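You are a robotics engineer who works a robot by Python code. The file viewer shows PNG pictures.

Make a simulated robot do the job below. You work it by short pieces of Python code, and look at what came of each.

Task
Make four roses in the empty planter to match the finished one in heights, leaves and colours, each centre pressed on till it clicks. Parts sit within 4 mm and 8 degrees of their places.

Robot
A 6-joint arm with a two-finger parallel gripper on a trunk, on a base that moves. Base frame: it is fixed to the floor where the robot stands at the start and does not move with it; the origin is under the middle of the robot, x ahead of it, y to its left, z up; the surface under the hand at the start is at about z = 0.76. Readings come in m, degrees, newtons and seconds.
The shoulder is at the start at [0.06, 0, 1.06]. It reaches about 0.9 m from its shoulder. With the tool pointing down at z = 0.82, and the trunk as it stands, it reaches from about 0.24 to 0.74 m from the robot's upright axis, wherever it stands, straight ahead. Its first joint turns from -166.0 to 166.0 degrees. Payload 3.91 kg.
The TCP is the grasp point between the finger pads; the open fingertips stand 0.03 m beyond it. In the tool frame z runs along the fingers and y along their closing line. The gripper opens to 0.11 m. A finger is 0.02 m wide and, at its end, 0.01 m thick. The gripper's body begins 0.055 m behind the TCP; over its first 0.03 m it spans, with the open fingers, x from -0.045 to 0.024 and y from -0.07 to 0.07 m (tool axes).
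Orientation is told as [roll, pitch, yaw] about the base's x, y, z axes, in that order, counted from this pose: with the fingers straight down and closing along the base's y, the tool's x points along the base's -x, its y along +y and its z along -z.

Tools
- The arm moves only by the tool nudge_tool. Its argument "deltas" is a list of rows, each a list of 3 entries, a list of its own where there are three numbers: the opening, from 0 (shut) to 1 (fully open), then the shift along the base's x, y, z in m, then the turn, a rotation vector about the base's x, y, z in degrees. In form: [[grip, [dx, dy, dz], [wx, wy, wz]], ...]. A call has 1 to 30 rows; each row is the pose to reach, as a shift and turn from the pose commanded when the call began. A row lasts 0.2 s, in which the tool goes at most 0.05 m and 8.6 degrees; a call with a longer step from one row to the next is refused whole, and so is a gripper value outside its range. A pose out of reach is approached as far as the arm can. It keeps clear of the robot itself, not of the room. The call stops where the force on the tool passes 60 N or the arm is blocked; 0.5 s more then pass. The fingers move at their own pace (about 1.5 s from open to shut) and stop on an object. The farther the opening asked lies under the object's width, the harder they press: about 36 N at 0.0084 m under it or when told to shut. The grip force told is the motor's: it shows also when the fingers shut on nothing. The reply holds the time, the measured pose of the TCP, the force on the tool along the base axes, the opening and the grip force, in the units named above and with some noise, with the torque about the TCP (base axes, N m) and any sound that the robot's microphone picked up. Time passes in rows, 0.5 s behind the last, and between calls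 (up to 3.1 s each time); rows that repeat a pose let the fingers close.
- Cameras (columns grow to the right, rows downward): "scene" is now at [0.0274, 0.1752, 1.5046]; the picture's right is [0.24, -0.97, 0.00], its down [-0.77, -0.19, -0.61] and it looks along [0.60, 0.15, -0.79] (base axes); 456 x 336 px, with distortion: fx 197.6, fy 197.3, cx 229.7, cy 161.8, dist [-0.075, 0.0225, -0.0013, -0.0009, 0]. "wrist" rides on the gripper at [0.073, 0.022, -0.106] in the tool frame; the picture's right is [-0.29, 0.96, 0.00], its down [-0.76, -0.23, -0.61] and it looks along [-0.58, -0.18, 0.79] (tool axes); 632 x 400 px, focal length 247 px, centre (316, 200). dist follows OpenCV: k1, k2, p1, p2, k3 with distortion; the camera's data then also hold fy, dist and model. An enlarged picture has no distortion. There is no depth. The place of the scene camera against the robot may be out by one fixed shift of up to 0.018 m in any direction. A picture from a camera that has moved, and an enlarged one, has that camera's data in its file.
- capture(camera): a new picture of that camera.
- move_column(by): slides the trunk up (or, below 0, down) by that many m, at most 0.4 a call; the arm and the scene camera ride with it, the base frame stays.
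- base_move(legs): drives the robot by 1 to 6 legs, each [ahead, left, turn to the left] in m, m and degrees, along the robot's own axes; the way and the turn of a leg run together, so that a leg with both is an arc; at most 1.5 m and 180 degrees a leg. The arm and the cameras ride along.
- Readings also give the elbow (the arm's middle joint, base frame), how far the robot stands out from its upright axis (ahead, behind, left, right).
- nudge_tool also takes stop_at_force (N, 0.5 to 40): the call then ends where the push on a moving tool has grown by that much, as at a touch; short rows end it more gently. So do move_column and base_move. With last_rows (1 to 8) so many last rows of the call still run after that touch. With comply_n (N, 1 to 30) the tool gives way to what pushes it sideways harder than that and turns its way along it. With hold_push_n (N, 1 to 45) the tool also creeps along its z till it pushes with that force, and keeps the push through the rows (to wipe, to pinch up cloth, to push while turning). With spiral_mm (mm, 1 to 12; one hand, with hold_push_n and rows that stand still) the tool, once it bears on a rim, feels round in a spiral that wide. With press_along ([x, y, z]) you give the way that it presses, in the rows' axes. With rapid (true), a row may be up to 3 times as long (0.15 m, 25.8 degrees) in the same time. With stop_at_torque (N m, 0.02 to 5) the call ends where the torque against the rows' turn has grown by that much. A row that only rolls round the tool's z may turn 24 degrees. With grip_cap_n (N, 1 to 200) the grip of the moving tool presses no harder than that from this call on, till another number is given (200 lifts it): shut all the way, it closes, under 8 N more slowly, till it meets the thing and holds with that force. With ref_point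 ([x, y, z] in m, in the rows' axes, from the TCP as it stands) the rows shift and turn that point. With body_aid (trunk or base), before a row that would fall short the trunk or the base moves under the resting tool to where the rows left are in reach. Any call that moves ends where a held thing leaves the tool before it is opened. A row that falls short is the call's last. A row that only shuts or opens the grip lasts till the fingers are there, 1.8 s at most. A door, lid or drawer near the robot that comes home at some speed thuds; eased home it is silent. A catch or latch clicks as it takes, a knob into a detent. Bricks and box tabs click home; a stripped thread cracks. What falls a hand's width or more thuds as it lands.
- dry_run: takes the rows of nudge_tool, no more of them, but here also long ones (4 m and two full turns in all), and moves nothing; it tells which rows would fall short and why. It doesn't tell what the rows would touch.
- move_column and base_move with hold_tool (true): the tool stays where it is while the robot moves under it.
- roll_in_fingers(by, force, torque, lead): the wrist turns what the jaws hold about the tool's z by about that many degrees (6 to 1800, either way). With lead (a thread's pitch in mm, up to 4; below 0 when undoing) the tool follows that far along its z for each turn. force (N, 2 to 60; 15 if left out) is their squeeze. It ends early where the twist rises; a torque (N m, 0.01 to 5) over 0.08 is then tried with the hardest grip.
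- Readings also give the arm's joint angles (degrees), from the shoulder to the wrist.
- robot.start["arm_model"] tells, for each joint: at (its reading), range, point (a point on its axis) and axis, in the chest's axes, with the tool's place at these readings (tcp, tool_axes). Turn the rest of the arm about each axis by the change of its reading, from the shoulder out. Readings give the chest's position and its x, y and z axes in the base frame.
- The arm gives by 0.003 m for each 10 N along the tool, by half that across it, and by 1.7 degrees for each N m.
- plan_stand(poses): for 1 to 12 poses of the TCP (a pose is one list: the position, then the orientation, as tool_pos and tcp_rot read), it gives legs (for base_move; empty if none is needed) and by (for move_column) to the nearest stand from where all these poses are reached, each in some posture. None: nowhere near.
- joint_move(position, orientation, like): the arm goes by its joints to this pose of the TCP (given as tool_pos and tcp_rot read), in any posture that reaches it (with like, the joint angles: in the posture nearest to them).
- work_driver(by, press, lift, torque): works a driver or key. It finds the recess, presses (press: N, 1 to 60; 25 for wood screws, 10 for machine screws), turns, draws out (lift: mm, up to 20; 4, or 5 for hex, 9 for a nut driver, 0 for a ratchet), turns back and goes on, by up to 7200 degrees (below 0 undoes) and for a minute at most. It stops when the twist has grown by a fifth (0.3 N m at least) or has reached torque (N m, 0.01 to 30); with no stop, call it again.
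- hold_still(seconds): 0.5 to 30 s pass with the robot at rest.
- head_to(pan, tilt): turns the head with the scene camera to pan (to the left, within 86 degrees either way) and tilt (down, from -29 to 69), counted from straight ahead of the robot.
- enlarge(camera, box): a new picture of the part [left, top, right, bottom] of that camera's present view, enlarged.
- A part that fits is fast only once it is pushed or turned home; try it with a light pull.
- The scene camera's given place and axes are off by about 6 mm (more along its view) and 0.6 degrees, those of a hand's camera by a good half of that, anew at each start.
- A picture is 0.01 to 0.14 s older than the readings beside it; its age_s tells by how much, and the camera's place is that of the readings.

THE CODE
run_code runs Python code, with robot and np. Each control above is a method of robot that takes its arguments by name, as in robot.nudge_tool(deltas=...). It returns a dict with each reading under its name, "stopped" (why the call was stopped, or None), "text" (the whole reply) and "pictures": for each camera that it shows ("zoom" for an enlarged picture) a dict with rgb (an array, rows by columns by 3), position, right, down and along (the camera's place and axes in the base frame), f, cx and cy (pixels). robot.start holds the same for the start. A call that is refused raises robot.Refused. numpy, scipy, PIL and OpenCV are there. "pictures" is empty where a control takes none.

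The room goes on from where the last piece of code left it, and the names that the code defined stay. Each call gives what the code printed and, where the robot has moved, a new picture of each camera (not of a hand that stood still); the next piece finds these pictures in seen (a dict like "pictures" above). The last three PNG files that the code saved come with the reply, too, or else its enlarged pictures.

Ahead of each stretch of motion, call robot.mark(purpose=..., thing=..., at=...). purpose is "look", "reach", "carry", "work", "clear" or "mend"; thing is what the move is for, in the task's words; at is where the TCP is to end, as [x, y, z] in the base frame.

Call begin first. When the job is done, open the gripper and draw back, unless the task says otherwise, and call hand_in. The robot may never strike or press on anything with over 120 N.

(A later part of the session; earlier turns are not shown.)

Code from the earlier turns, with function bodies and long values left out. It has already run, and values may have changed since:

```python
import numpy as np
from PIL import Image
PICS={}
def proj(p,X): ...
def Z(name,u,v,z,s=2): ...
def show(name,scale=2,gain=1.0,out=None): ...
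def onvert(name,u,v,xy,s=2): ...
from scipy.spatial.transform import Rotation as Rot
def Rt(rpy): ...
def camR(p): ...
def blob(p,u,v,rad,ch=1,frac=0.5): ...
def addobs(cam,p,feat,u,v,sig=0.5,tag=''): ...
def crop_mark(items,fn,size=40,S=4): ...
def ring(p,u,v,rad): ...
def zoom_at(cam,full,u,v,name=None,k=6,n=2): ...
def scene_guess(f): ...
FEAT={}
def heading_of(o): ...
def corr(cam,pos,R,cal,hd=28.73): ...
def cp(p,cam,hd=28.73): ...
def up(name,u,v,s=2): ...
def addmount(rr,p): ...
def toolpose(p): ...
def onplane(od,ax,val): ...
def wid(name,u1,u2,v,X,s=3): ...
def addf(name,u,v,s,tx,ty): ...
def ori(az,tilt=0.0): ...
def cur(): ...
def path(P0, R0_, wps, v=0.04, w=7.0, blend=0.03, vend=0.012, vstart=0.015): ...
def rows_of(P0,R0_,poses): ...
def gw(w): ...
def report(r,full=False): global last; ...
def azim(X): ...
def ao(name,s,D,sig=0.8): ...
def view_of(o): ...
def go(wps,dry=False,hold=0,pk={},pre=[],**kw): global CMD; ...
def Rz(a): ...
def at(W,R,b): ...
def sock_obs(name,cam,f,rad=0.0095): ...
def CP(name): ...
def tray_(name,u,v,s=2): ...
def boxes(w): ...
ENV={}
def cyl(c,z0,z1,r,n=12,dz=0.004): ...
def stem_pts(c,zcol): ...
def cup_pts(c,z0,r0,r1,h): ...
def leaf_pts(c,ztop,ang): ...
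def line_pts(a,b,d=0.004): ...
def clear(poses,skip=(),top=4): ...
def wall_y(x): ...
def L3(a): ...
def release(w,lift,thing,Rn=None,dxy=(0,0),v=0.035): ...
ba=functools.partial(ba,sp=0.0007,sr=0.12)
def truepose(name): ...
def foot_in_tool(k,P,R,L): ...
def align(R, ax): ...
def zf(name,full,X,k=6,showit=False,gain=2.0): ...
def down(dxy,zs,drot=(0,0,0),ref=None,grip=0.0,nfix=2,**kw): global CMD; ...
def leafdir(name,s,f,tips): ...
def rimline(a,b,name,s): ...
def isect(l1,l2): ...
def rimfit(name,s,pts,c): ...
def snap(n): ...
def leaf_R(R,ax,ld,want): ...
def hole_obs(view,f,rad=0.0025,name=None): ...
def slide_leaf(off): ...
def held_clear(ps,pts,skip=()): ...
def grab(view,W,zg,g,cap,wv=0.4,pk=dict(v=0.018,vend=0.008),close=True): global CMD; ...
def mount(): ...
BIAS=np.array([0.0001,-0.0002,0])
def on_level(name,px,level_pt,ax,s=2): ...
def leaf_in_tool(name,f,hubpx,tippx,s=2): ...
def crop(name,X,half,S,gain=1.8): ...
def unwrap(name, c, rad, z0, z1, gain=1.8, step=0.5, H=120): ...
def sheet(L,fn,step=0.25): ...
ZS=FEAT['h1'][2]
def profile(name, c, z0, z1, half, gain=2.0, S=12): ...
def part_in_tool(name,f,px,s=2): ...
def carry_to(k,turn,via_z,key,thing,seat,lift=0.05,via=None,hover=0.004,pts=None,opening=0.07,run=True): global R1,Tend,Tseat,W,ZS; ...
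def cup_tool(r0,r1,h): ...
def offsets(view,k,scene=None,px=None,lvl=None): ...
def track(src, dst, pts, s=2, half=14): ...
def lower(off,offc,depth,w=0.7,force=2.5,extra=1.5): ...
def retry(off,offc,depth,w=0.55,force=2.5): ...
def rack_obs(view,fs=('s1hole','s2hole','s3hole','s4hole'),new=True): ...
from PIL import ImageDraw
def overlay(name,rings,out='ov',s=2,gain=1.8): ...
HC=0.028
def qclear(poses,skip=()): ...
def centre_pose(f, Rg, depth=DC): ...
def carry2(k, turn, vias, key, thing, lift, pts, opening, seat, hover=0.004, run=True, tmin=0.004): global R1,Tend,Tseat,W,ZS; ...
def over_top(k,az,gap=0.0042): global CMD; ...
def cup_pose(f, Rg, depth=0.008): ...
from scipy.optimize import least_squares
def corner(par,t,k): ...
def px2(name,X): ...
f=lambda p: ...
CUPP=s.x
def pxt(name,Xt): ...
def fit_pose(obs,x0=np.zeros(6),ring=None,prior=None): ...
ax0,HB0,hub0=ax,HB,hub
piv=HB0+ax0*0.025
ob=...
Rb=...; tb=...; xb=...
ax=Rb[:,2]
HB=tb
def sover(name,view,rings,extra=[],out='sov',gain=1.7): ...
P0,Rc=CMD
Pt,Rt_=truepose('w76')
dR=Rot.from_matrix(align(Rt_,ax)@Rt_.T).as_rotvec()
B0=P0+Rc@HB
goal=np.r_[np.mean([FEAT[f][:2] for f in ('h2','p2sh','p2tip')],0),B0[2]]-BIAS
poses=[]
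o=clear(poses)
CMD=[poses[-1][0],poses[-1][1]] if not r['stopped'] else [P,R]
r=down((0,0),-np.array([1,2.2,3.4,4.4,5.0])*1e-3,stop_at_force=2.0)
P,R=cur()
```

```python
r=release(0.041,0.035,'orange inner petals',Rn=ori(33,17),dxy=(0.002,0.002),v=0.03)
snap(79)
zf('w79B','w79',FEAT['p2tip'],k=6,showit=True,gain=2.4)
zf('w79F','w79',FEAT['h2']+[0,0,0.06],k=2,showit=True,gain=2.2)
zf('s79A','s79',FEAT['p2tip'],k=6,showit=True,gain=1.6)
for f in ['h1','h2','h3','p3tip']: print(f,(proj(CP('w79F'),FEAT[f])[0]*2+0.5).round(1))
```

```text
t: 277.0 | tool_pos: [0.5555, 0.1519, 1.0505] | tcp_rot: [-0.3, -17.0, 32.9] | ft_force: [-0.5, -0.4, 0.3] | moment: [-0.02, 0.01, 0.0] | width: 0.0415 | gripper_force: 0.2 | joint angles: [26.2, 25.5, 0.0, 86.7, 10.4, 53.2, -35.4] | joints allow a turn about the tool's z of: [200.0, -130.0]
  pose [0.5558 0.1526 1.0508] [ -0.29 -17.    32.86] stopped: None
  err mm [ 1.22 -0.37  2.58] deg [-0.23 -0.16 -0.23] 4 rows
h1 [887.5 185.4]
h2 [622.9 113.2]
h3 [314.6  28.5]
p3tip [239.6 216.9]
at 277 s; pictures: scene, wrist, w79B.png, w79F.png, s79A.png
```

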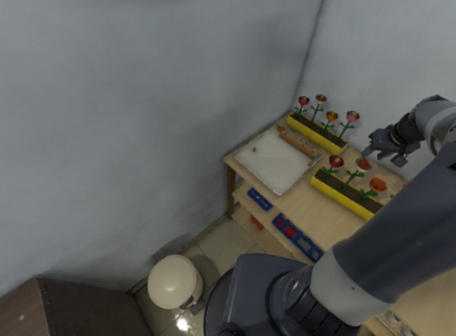

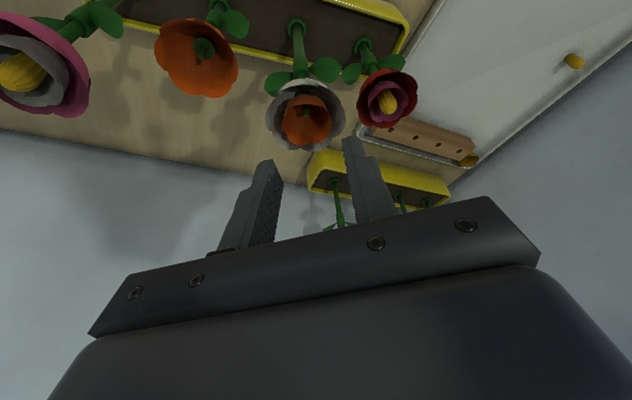

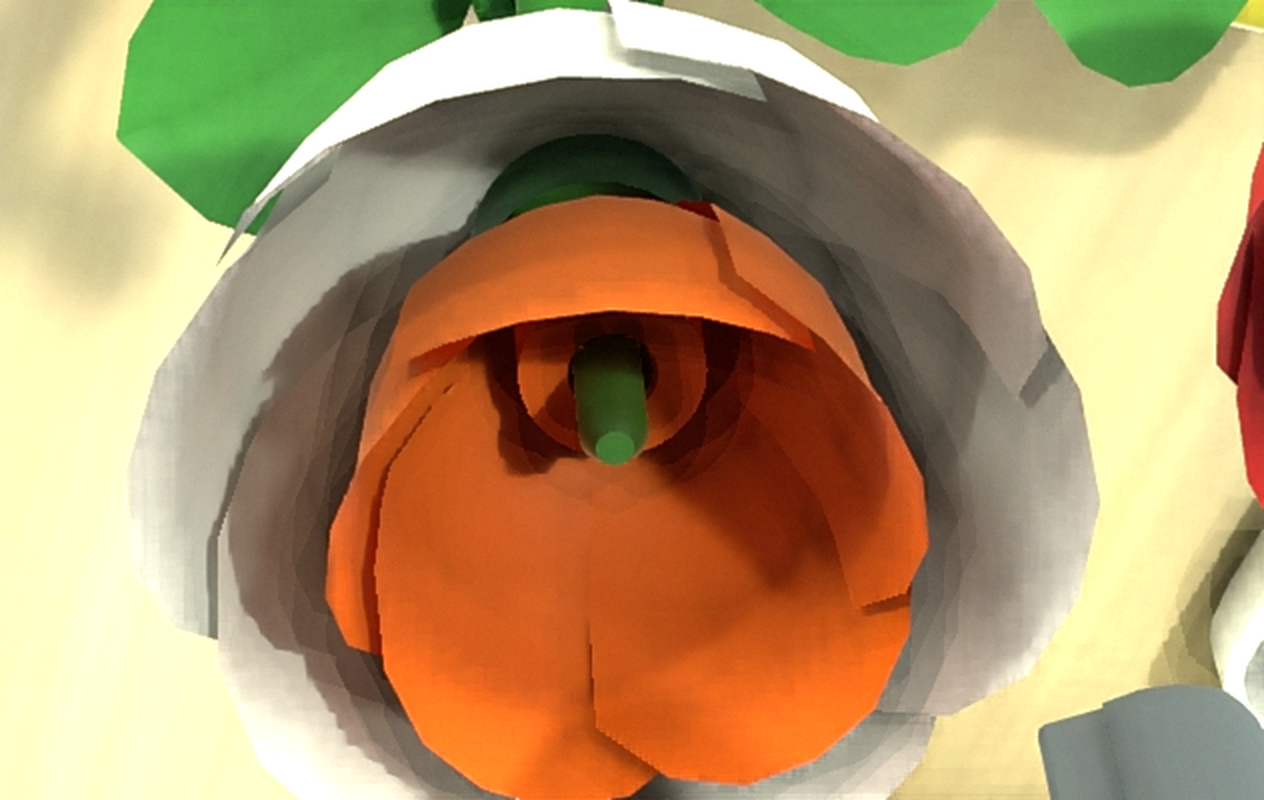

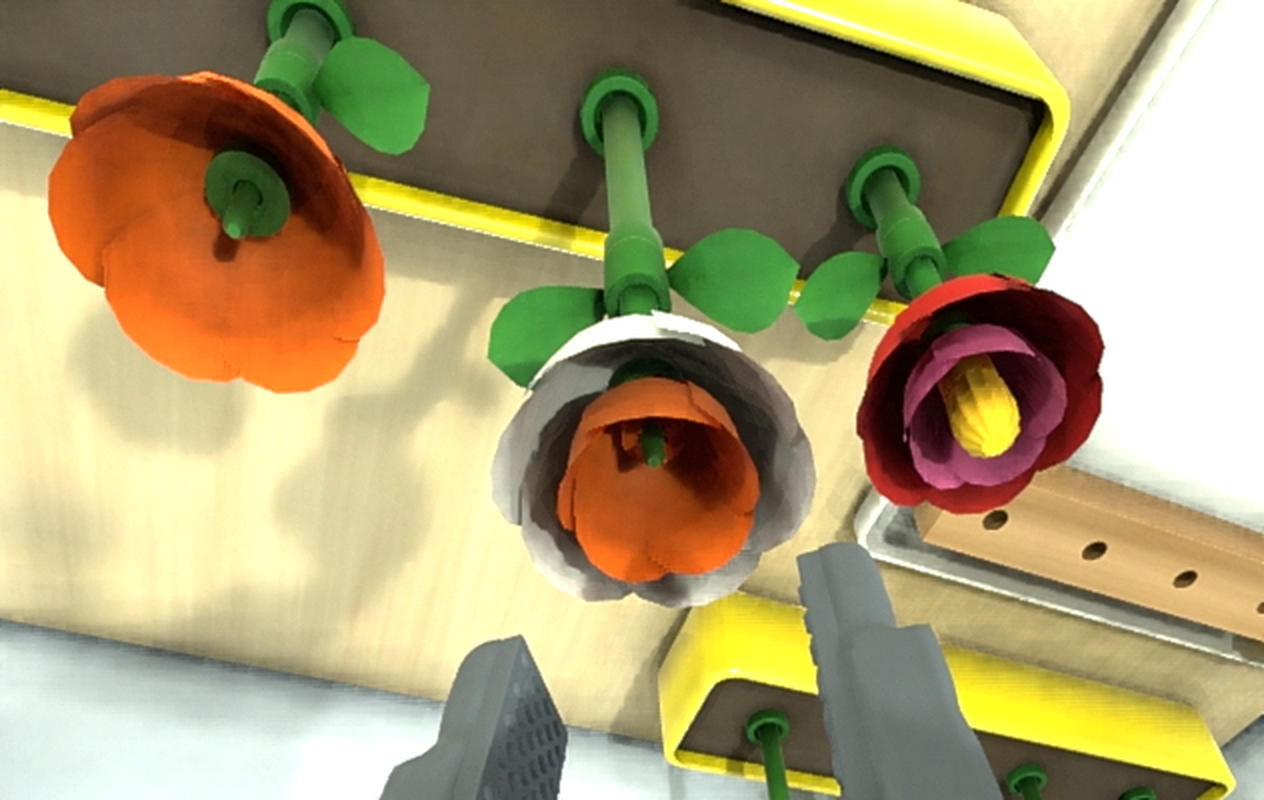

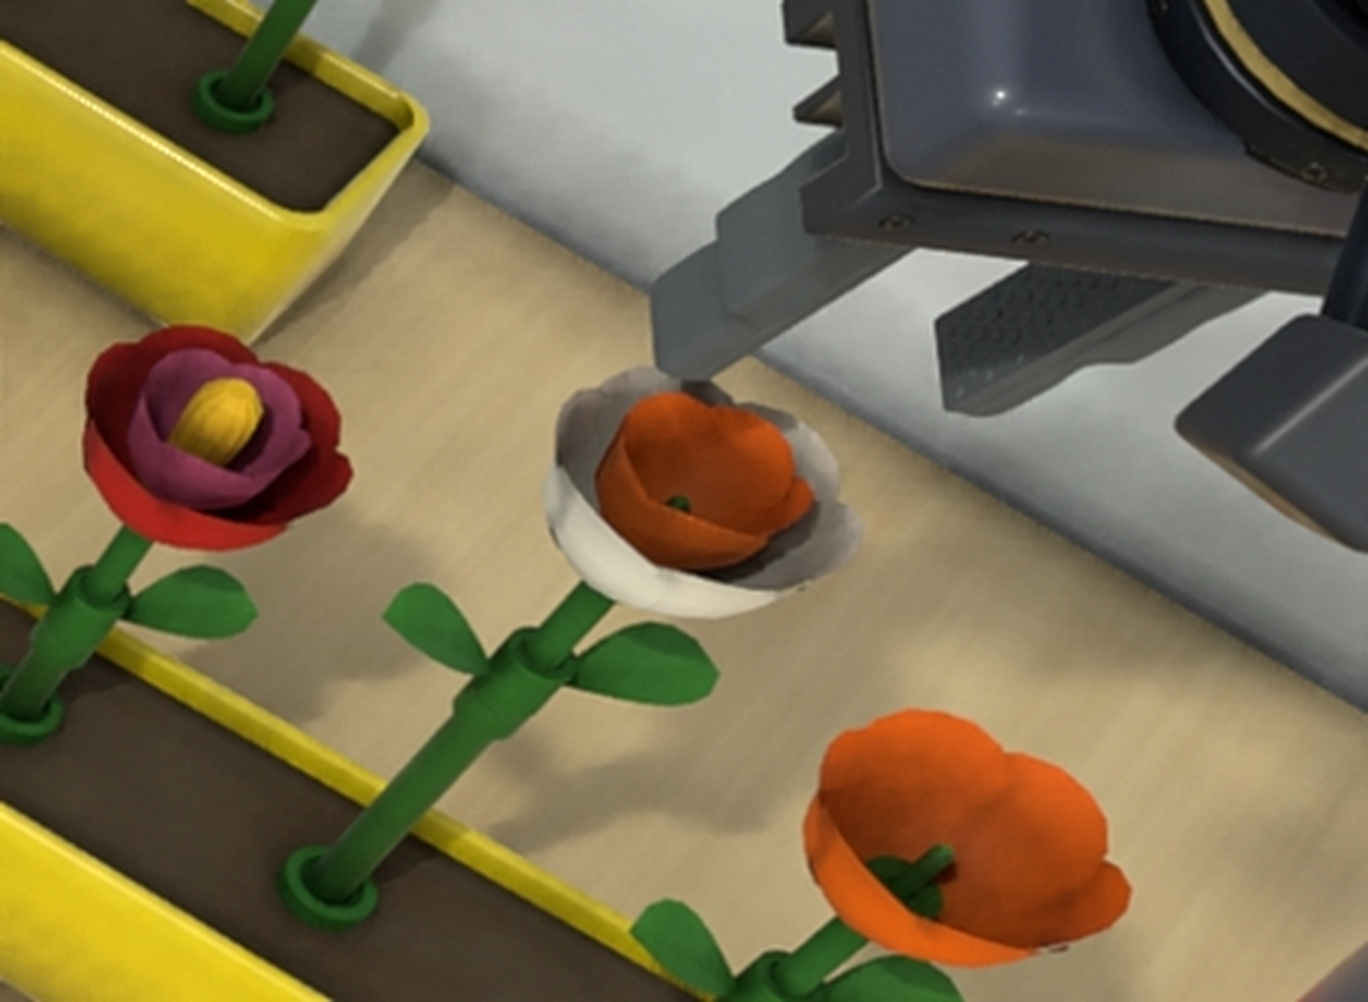

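```python
rack_obs('w79'); ao('w79F',2,{'h2':(619,116),'h1':(884,189),'p3tip':(236,228)},0.6); ba(verbose=False)
top2=Z('w79B',615,446,ZS+0.1548,2); print('p2 top',top2,'hub top',(onvert('w79B',612,372,top2[:2],2)[0]-ZS)*1e3)
ENV['i2']=cup_pts(FEAT['h2'][:2],ZS+0.138,0.006,0.0175,0.030)
def ldir(name,a,b,z,s=2):
    A=Z(name,*a,z,s); B=Z(name,*b,z,s); d=A-B; return round(np.degrees(np.arctan2(d[1],d[0]))%180,1), round(np.linalg.norm(d)*1e3,1), ((A+B)/2).round(4)
for z in (0.110,0.1125,0.115): print(z,'rose2 now',ldir('w79F',(799,267),(488,356),ZS+z),'before',ldir('w75F',(806,381),(486,457),ZS+z),'rose1',ldir('w79F',(1054,243),(794,307),ZS+z-0.05))
```

```text
s1hole pred 313.8 201.5 got [312.8 203.6] r 13.5 of 10.6
  s2hole pred 314.9 197.6 got [313.6 200.2] r 14.3 of 11.0
  s3hole pred 311.2 196.8 got [309.3 199.7] r 15.1 of 11.5
  s4hole pred 312.9 198.4 got [310.8 201.1] r 16.2 of 12.0
p2 top [0.5632 0.1579 0.9714] hub top 147.06693402160255
0.11 rose2 now (np.float64(120.0), np.float64(67.4), array([0.5589, 0.1565, 0.9266])) before (np.float64(116.6), np.float64(67.0), array([0.5589, 0.1566, 0.9266])) rose1 (np.float64(118.1), np.float64(67.0), array([0.5569, 0.2337, 0.8766]))
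0.1125 rose2 now (np.float64(120.0), np.float64(66.6), array([0.5577, 0.1561, 0.9291])) before (np.float64(116.6), np.float64(66.2), array([0.5578, 0.1563, 0.9291])) rose1 (np.float64(118.1), np.float64(66.3), array([0.5559, 0.2326, 0.8791]))
0.115 rose2 now (np.float64(120.0), np.float64(65.7), array([0.5564, 0.1556, 0.9316])) before (np.float64(116.6), np.float64(65.3), array([0.5567, 0.156 , 0.9316])) rose1 (np.float64(118.1), np.float64(65.6), array([0.5549, 0.2315, 0.8816]))
at 277 s; pictures: 976_zoom.png, 977_zoom.png, 978_zoom.png
```

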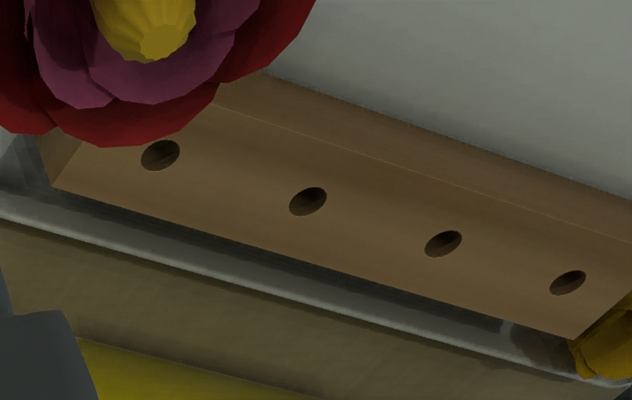

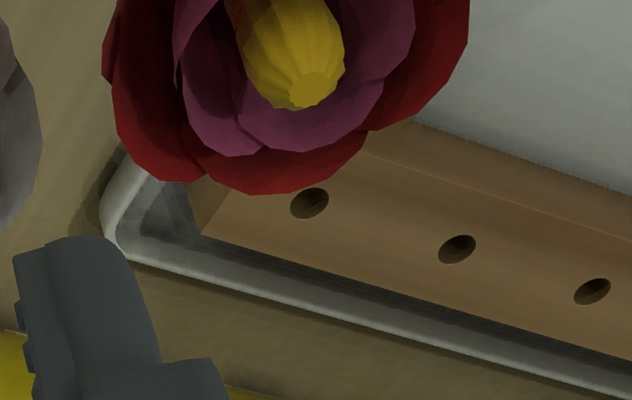

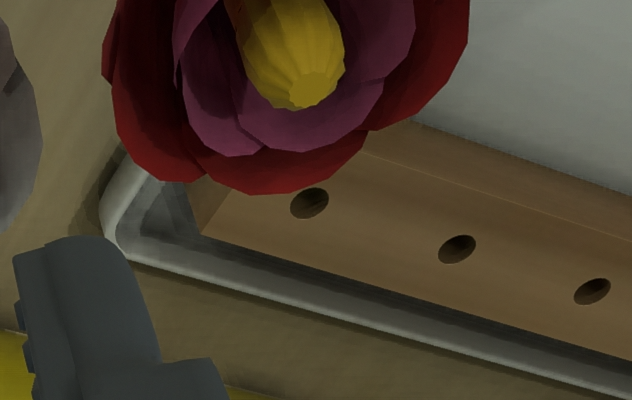

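```python
Rg=ori(84,2)
G=centre_pose('c2',Rg,0.0093); H=G+[0,0,0.025]
wps=[(np.array([0.535,0.30,1.03]),ori(52,10),gw(0.032)),(H+[0,-0.012,0.04],Rg,gw(0.028)),(H,Rg,gw(0.028))]
ps=go(wps,dry=True); o=clear(ps); clear([(G,Rg,gw(0.028))])
assert min(v[0] for v in o.values())>0.012
robot.mark(purpose='reach',thing='yellow centre',at=L3(G))
r=go(wps,hold=1)
snap(80)
zf('w80A','w80',FEAT['c2']-[0,0,0.008],k=6,showit=True,gain=2.0)
zf('w80C','w80',FEAT['Iyellow']+[0,0,0.01],k=4,showit=True,gain=2.2)
for n,f in (('w80A','c2'),('w80C','Iyellow')): print(f,(proj(CP(n),FEAT[f])[0]*2+0.5).round(1))
```

```text
16 rows; every row is in reach
clearance mm: [('c2', np.float64(16.7), 'tip', 15), ('wall', np.float64(23.3), 'wrist', 15), ('i2', np.float64(27.2), 'tip', 1), ('o2', np.float64(30.5), 'tip', 1)]
clearance mm: [('c2', np.float64(6.3), 'tip', 0), ('wall', np.float64(23.3), 'wrist', 0), ('rim', np.float64(33.3), 'tip', 0), ('rack', np.float64(136.0), 'body', 0)]
t: 281.2 | tool_pos: [0.5104, 0.5753, 0.8388] | tcp_rot: [-0.1, -2.1, 83.7] | ft_force: [-0.2, -0.2, -0.5] | moment: [0.01, 0.0, 0.0] | width: 0.0282 | gripper_force: 0.2 | joint angles: [-18.3, 72.0, 0.0, 40.6, 1.3, 65.6, -37.3] | joints allow a turn about the tool's z of: [210.0, -130.0]
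  pose [0.5098 0.5762 0.8372] [-0.09 -2.01 83.61] stopped: None
  err mm [0.81 0.58 0.73] deg [ 0.   -0.09 -0.4 ] 17 rows
c2 [633.8 464. ]
Iyellow [692.4 336.5]
at 281 s; pictures: scene, wrist, w80A.png, w80C.png
```

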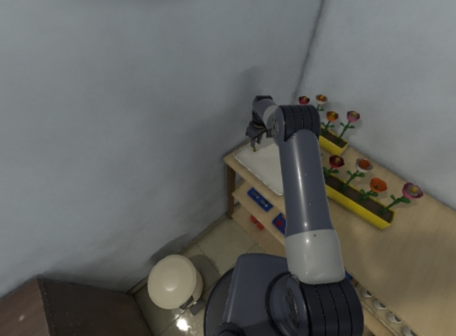

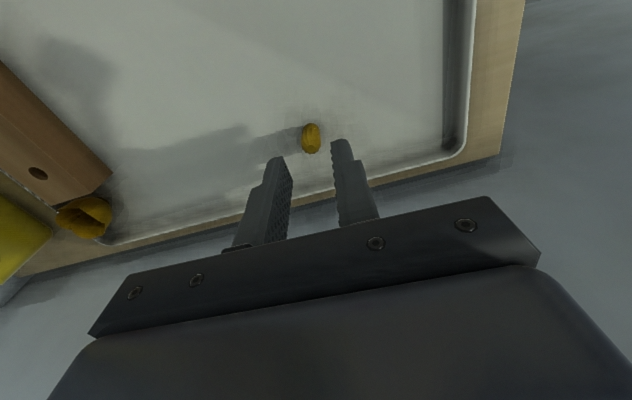

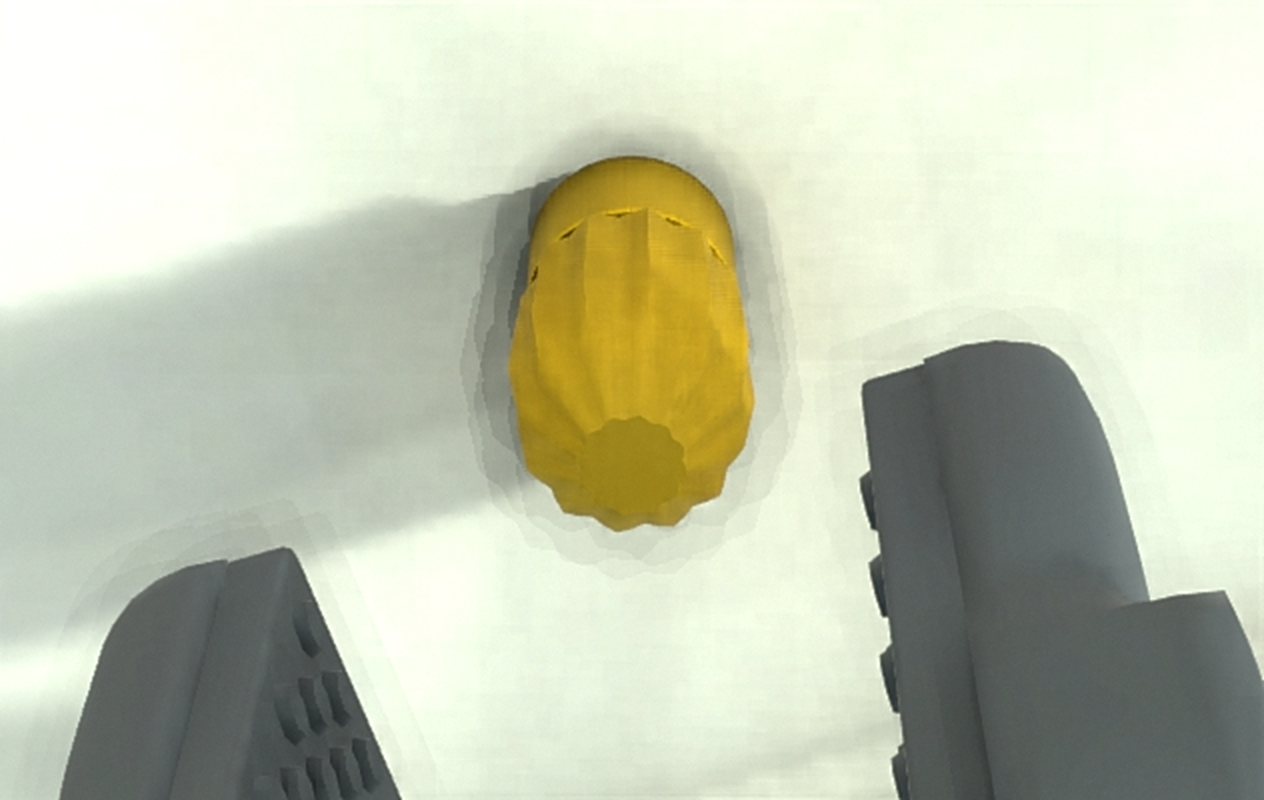

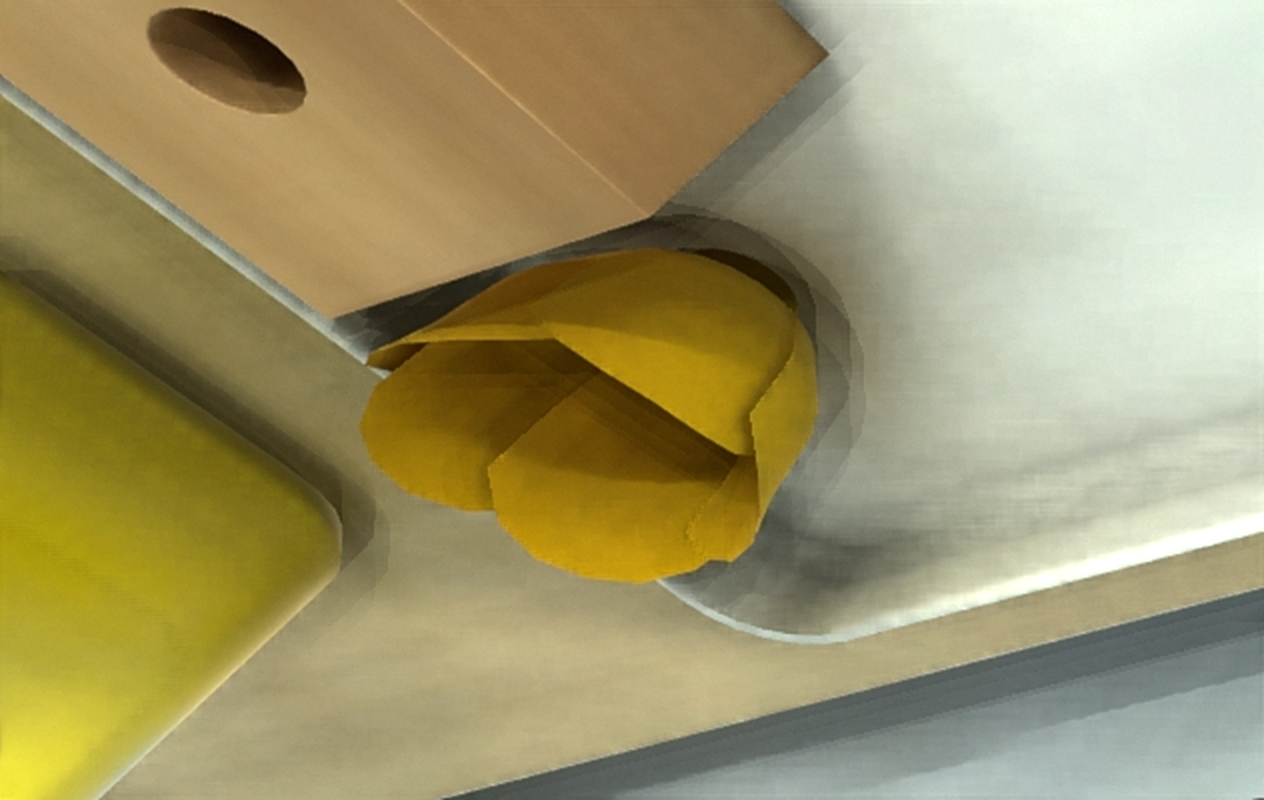

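```python
ao('w80A',2,{'c2':(632,466)},0.8); ao('w80C',2,{'s1hole':(227,60)},1.2); ba(verbose=False)
r=grab('w80',FEAT['c2']-[0,0,0.0093],0.0296,gw(0.028),20,wv=0.4)
snap(81)
zf('w81A','w81',FEAT['c2']-[0,0,0.012],k=6,showit=True,gain=2.2)
zf('w81C','w81',FEAT['Iyellow']+[0,0,0.012],k=3,showit=True,gain=2.2)
for n,f in (('w81A','c2'),('w81C','s1hole')): print(f,(proj(CP(n),FEAT[f])[0]*2+0.5).round(1))
```

```text
true-cmd [0.6718 0.5802 0.7619] shift [ -0.2651  -0.2421 -25.321 ]
clearance mm: [('c2', np.float64(6.0), 'tip', 2), ('wall', np.float64(23.6), 'wrist', 1), ('rim', np.float64(33.5), 'tip', 2), ('rack', np.float64(136.1), 'body', 2)]
t: 283.5 | tool_pos: [0.5099, 0.5746, 0.812] | tcp_rot: [-0.5, -2.2, 83.7] | ft_force: [-0.1, -0.1, -0.3] | mean force: [0.01, -0.16, 0.11] | moment: [0.01, 0.03, 0.01] | width: 0.0131 | gripper_force: 18.2 | joint angles: [-18.4, 74.3, 0.0, 40.8, 1.2, 62.9, -37.2] | joints allow a turn about the tool's z of: [210.0, -130.0]
  pose [0.5092 0.5759 0.8122] [-0.45 -2.2  83.67] stopped: None
  err [0.4758 0.5009 1.0421]
c2 [626.8 523.5]
s1hole [ 36.3 140.9]
at 283 s; pictures: scene, wrist, w81A.png, w81C.png
```

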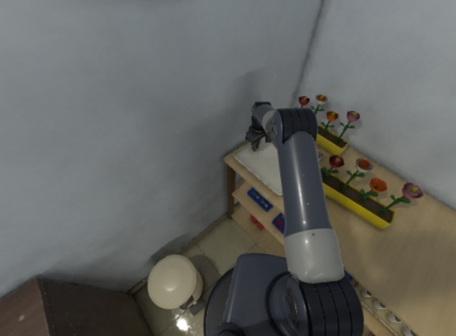

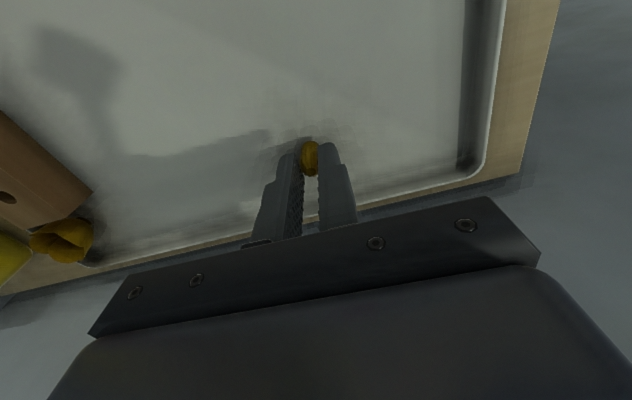

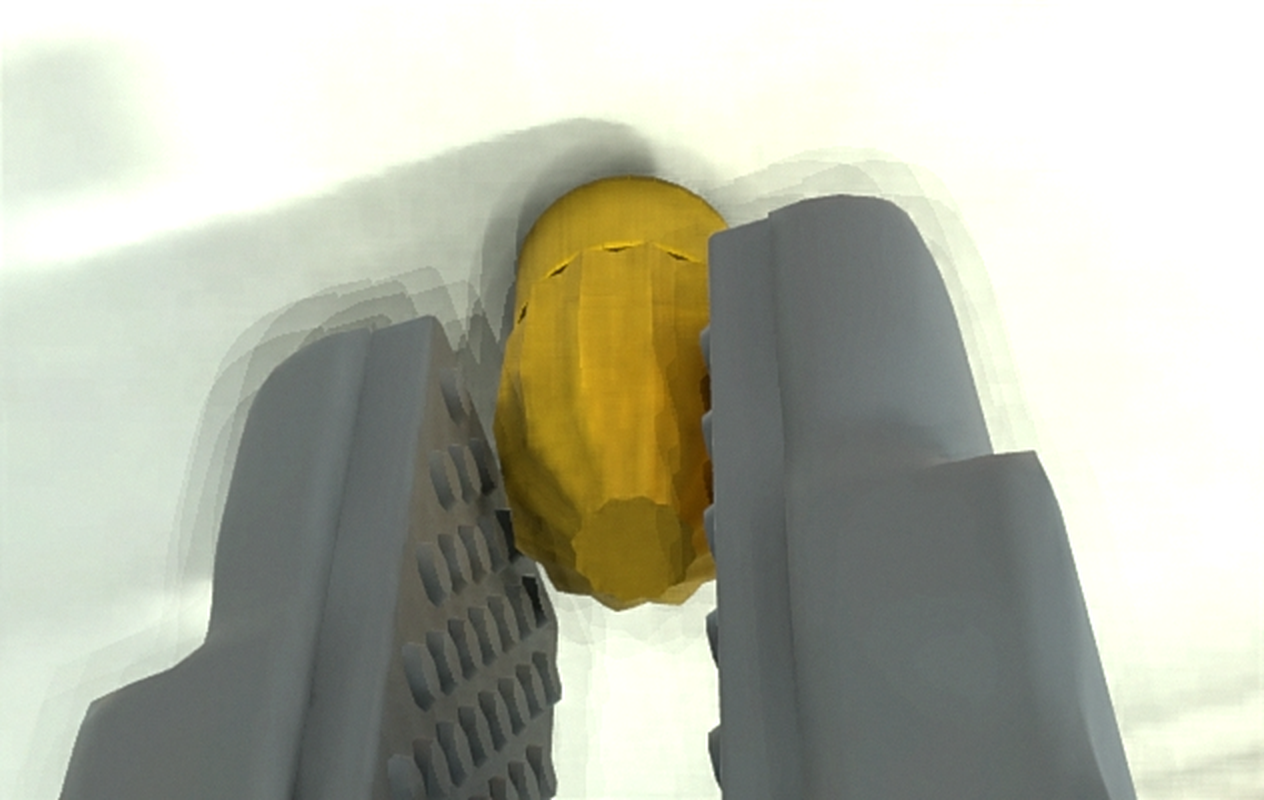

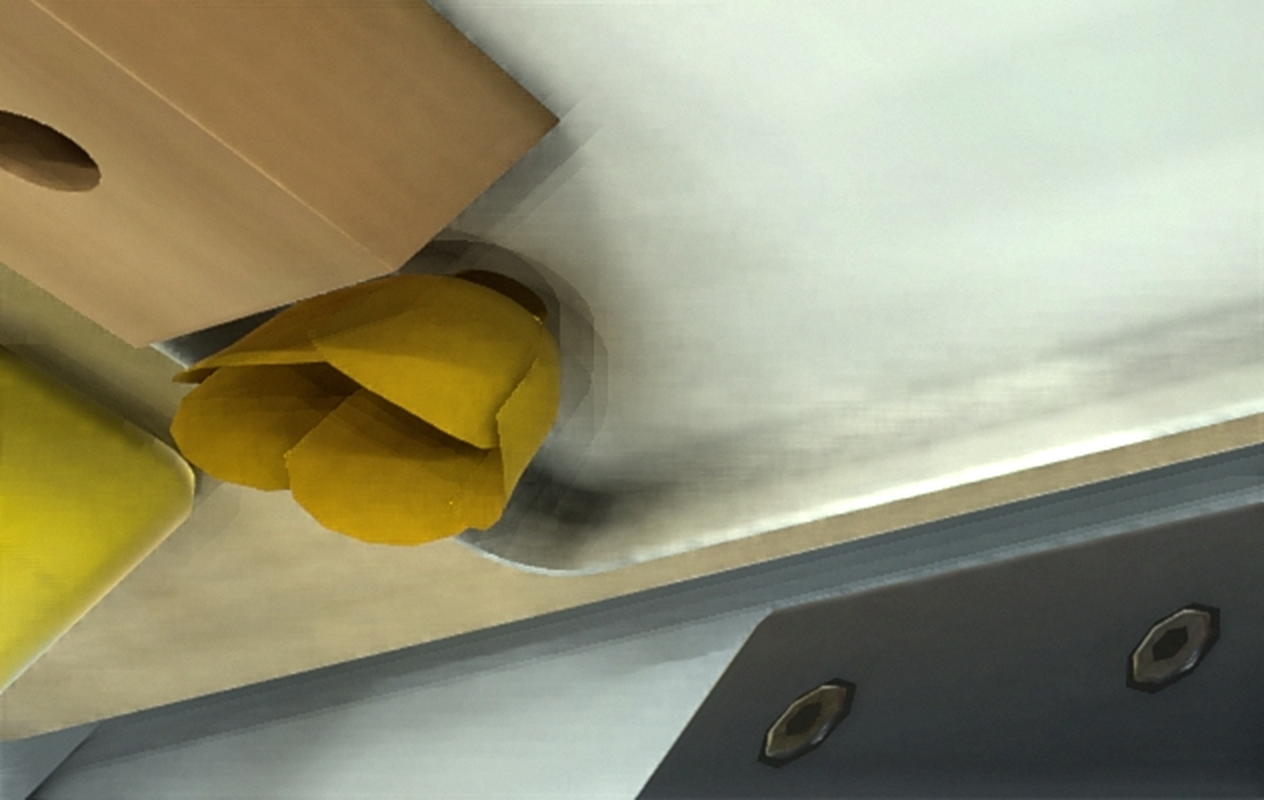

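```python
ao('w81C',2,{'s1hole':(33,150)},2.0); ba(verbose=False)
hub,ax=part_in_tool('w81A','c2',(633,549)); HB=hub-ax*HC; HELDW=0.013
overlay('w81A',[(HB,0.0064),(hub,0.003),(HB+ax*0.0085,0.0064)],gain=2.0)
zf('s81A','s66',(FEAT['c1']+FEAT['c2'])/2,k=6,showit=False)
a=np.hstack([PICS[n]['rgb'][110:200,225:315] for n in('s66A','s81A')]); Image.fromarray(np.clip(a*1.8,0,255).astype(np.uint8)).resize((1440,720),Image.LANCZOS).save('cmp.png')
pts0=[(534,275),(568,235),(621,214),(675,221)]; pts1=[(522,313),(558,269),(619,247),(677,256)]
base=np.r_[FEAT['c2'][:2],FEAT['c2'][2]-HC]
M=np.array([Z('w80A',*p,base[2]+0.0085,2)-base for p in pts0]); print(np.linalg.norm(M[:,:2],axis=1)*1e3)
P,R=truepose('w81'); tb0=R.T@(base-P); Rb0=R.T
def f(x):
    Rr=Rot.from_rotvec(x[:3]).as_matrix()@Rb0; t=tb0+x[3:]
    e=[(pxt('w81A',t+M@Rr.T)-pts1).ravel(), pxt('w81A',t+Rr[:,2]*HC)[0]-(633,549)]
    a=np.linspace(0,2*np.pi,720); q=pxt('w81A',t+np.c_[0.0063*np.cos(a),0.0063*np.sin(a),0*a]@Rr.T)
    e.append([np.min(np.linalg.norm(q-p,axis=1)) for p in [(630,177),(540,218),(712,211)]]); return np.concatenate(e)
s=least_squares(f,np.zeros(6),x_scale=[.02]*3+[1e-3]*3); print(np.degrees(s.x[:3]),s.x[3:]*1e3,f(s.x).round(1), tb0*1e3)
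```

```text
in tool [-1.1073  0.1259 20.6523] expected [-0.1905 -0.0541 20.6188] axis [-0.0379 -0.0069 -0.9993]
[6.4685 6.3335 6.3725 6.4311]
[0.6872 0.3299 0.4849] [-1.2242 -0.31    0.9298] [-1.1 -0.8  0.9  1.3 -1.   1.3  1.  -0.3  0.  -0.6  0.6  0.2  0.6] [ 0.8708  0.1398 48.598 ]
at 283 s; pictures: ov.png, cmp.png
```

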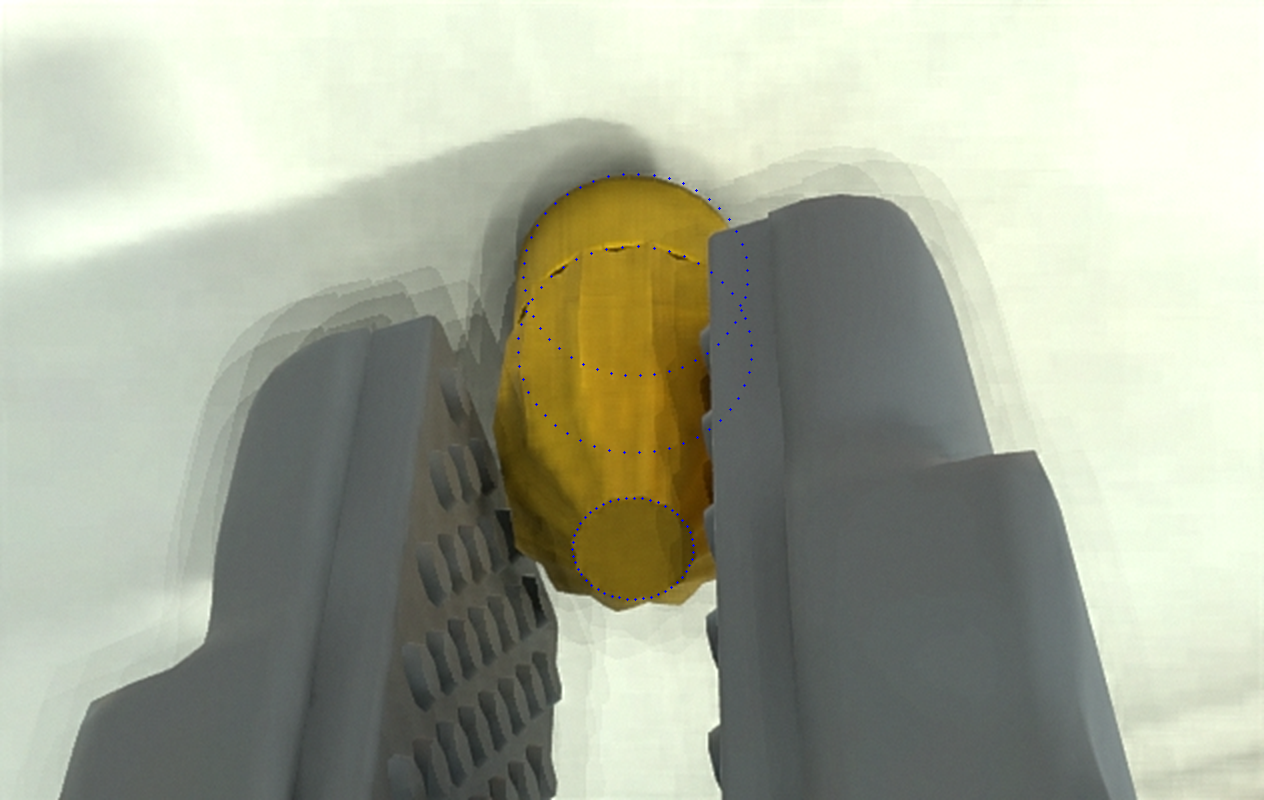

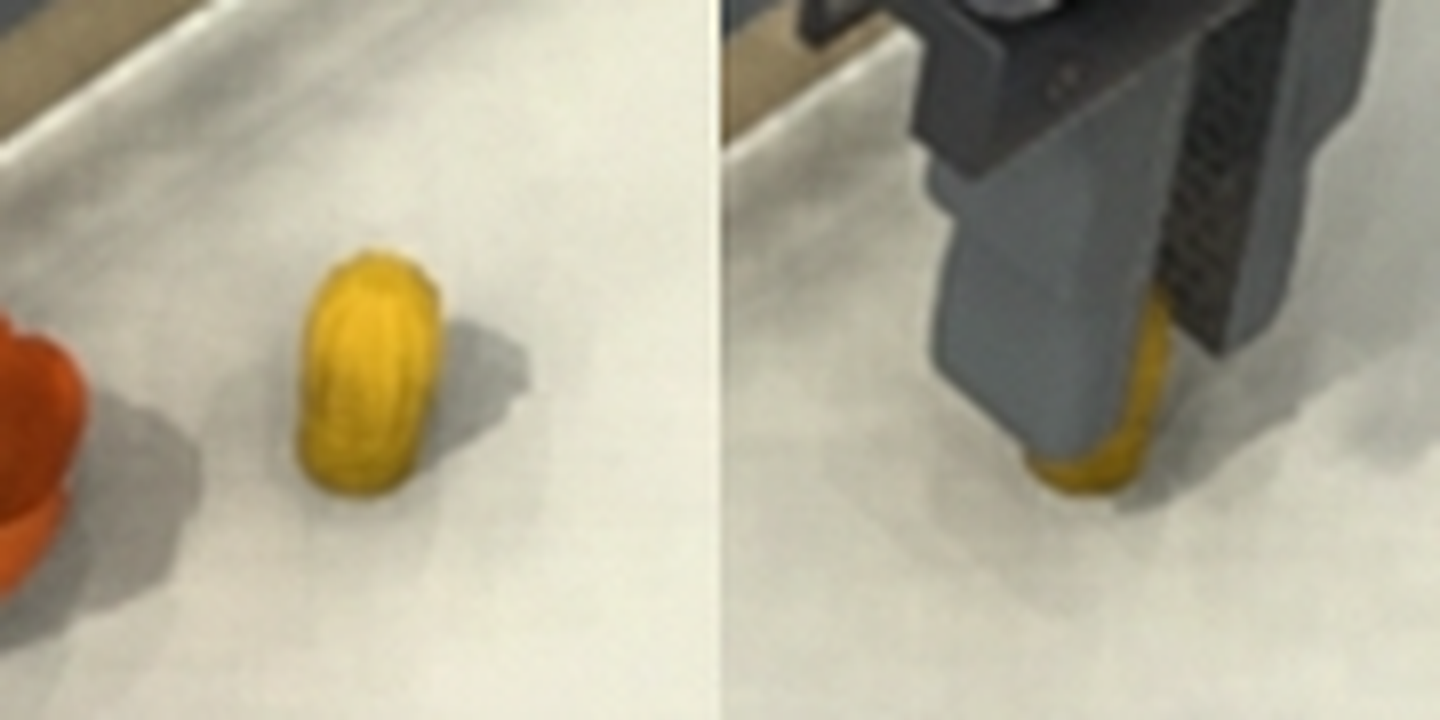

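```python
HB=HB+[0,-0.00028,0]; ax=(hub-HB)/np.linalg.norm(hub-HB)
args=(2,-58,[([0.515,0.47,0.95],0.25),([0.54,0.28,1.05],0.75)],'c2','yellow centre',np.array([0,-0.003,0.05]),cup_tool(0.0064,0.0072,0.028),0.02,0.019)
r=carry2(*args)
snap(82)
zf('w82A','w82',FEAT['p2tip']+[0,0,0.004],k=6,showit=False,gain=2.2)
overlay('w82A',[(HB,0.0064),(hub,0.003)],gain=2.4)
zf('w82F','w82',FEAT['h2'],k=2,showit=True,gain=2.2)
rack_obs('w82')
zf('s82A','s82',FEAT['p2tip'],k=6,showit=True,gain=1.6)
for f in ['h1','h2','h3','h4','p3tip']: print(f,(proj(CP('w82F'),FEAT[f])[0]*2+0.5).round(1))
```

```text
17 rows; every row is in reach
clearance mm: [('i2', np.float64(9.8), 'tip', 16), ('o2', np.float64(15.6), 'tip', 16), ('p2', np.float64(22.1), 'tip', 16), ('wall', np.float64(24.5), 'wrist', 0)]
clearance mm: [('i2', np.float64(-1.1), 'tip', 0), ('o2', np.float64(6.4), 'tip', 0), ('p2', np.float64(13.0), 'tip', 0), ('o3', np.float64(57.9), 'tip', 0)]
held part clearance mm: [('p2', 3.7), ('i2', 8.5), ('o2', 19.4), ('rim', 48.9)]
t: 287.9 | tool_pos: [0.5613, 0.1574, 1.0237] | tcp_rot: [0.2, -2.3, 25.7] | ft_force: [-0.7, -0.2, -0.9] | mean force: [0.0, 0.03, -0.06] | moment: [0.0, 0.03, -0.03] | width: 0.0126 | gripper_force: 18.4 | joint angles: [22.7, 34.0, 0.0, 77.1, 1.0, 66.8, -20.0] | joints allow a turn about the tool's z of: [190.0, -150.0]
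  pose [0.5624 0.1566 1.0235] [ 0.16 -2.39 25.65] stopped: None
  err mm [ 2.1  -0.13 -1.33] deg [ 0.08 -0.21 -0.34] 19 rows
  s1hole pred 312.9 198.6 got [309.7 200.2] r 15.3 of 12.0
  s2hole pred 313.0 198.7 got [309.6 201. ] r 15.8 of 12.3
  s3hole pred 311.6 197.7 got [308.  200.3] r 16.5 of 12.5
  s4hole pred 313.7 201.2 got [310.1 203.9] r 17.2 of 12.8
h1 [900.3 363.1]
h2 [634.3 328. ]
h3 [353.7 290.7]
h4 [ 57.1 251.3]
p3tip [244.7 417.8]
at 288 s; pictures: scene, wrist, ov.png, w82F.png, s82A.png
```

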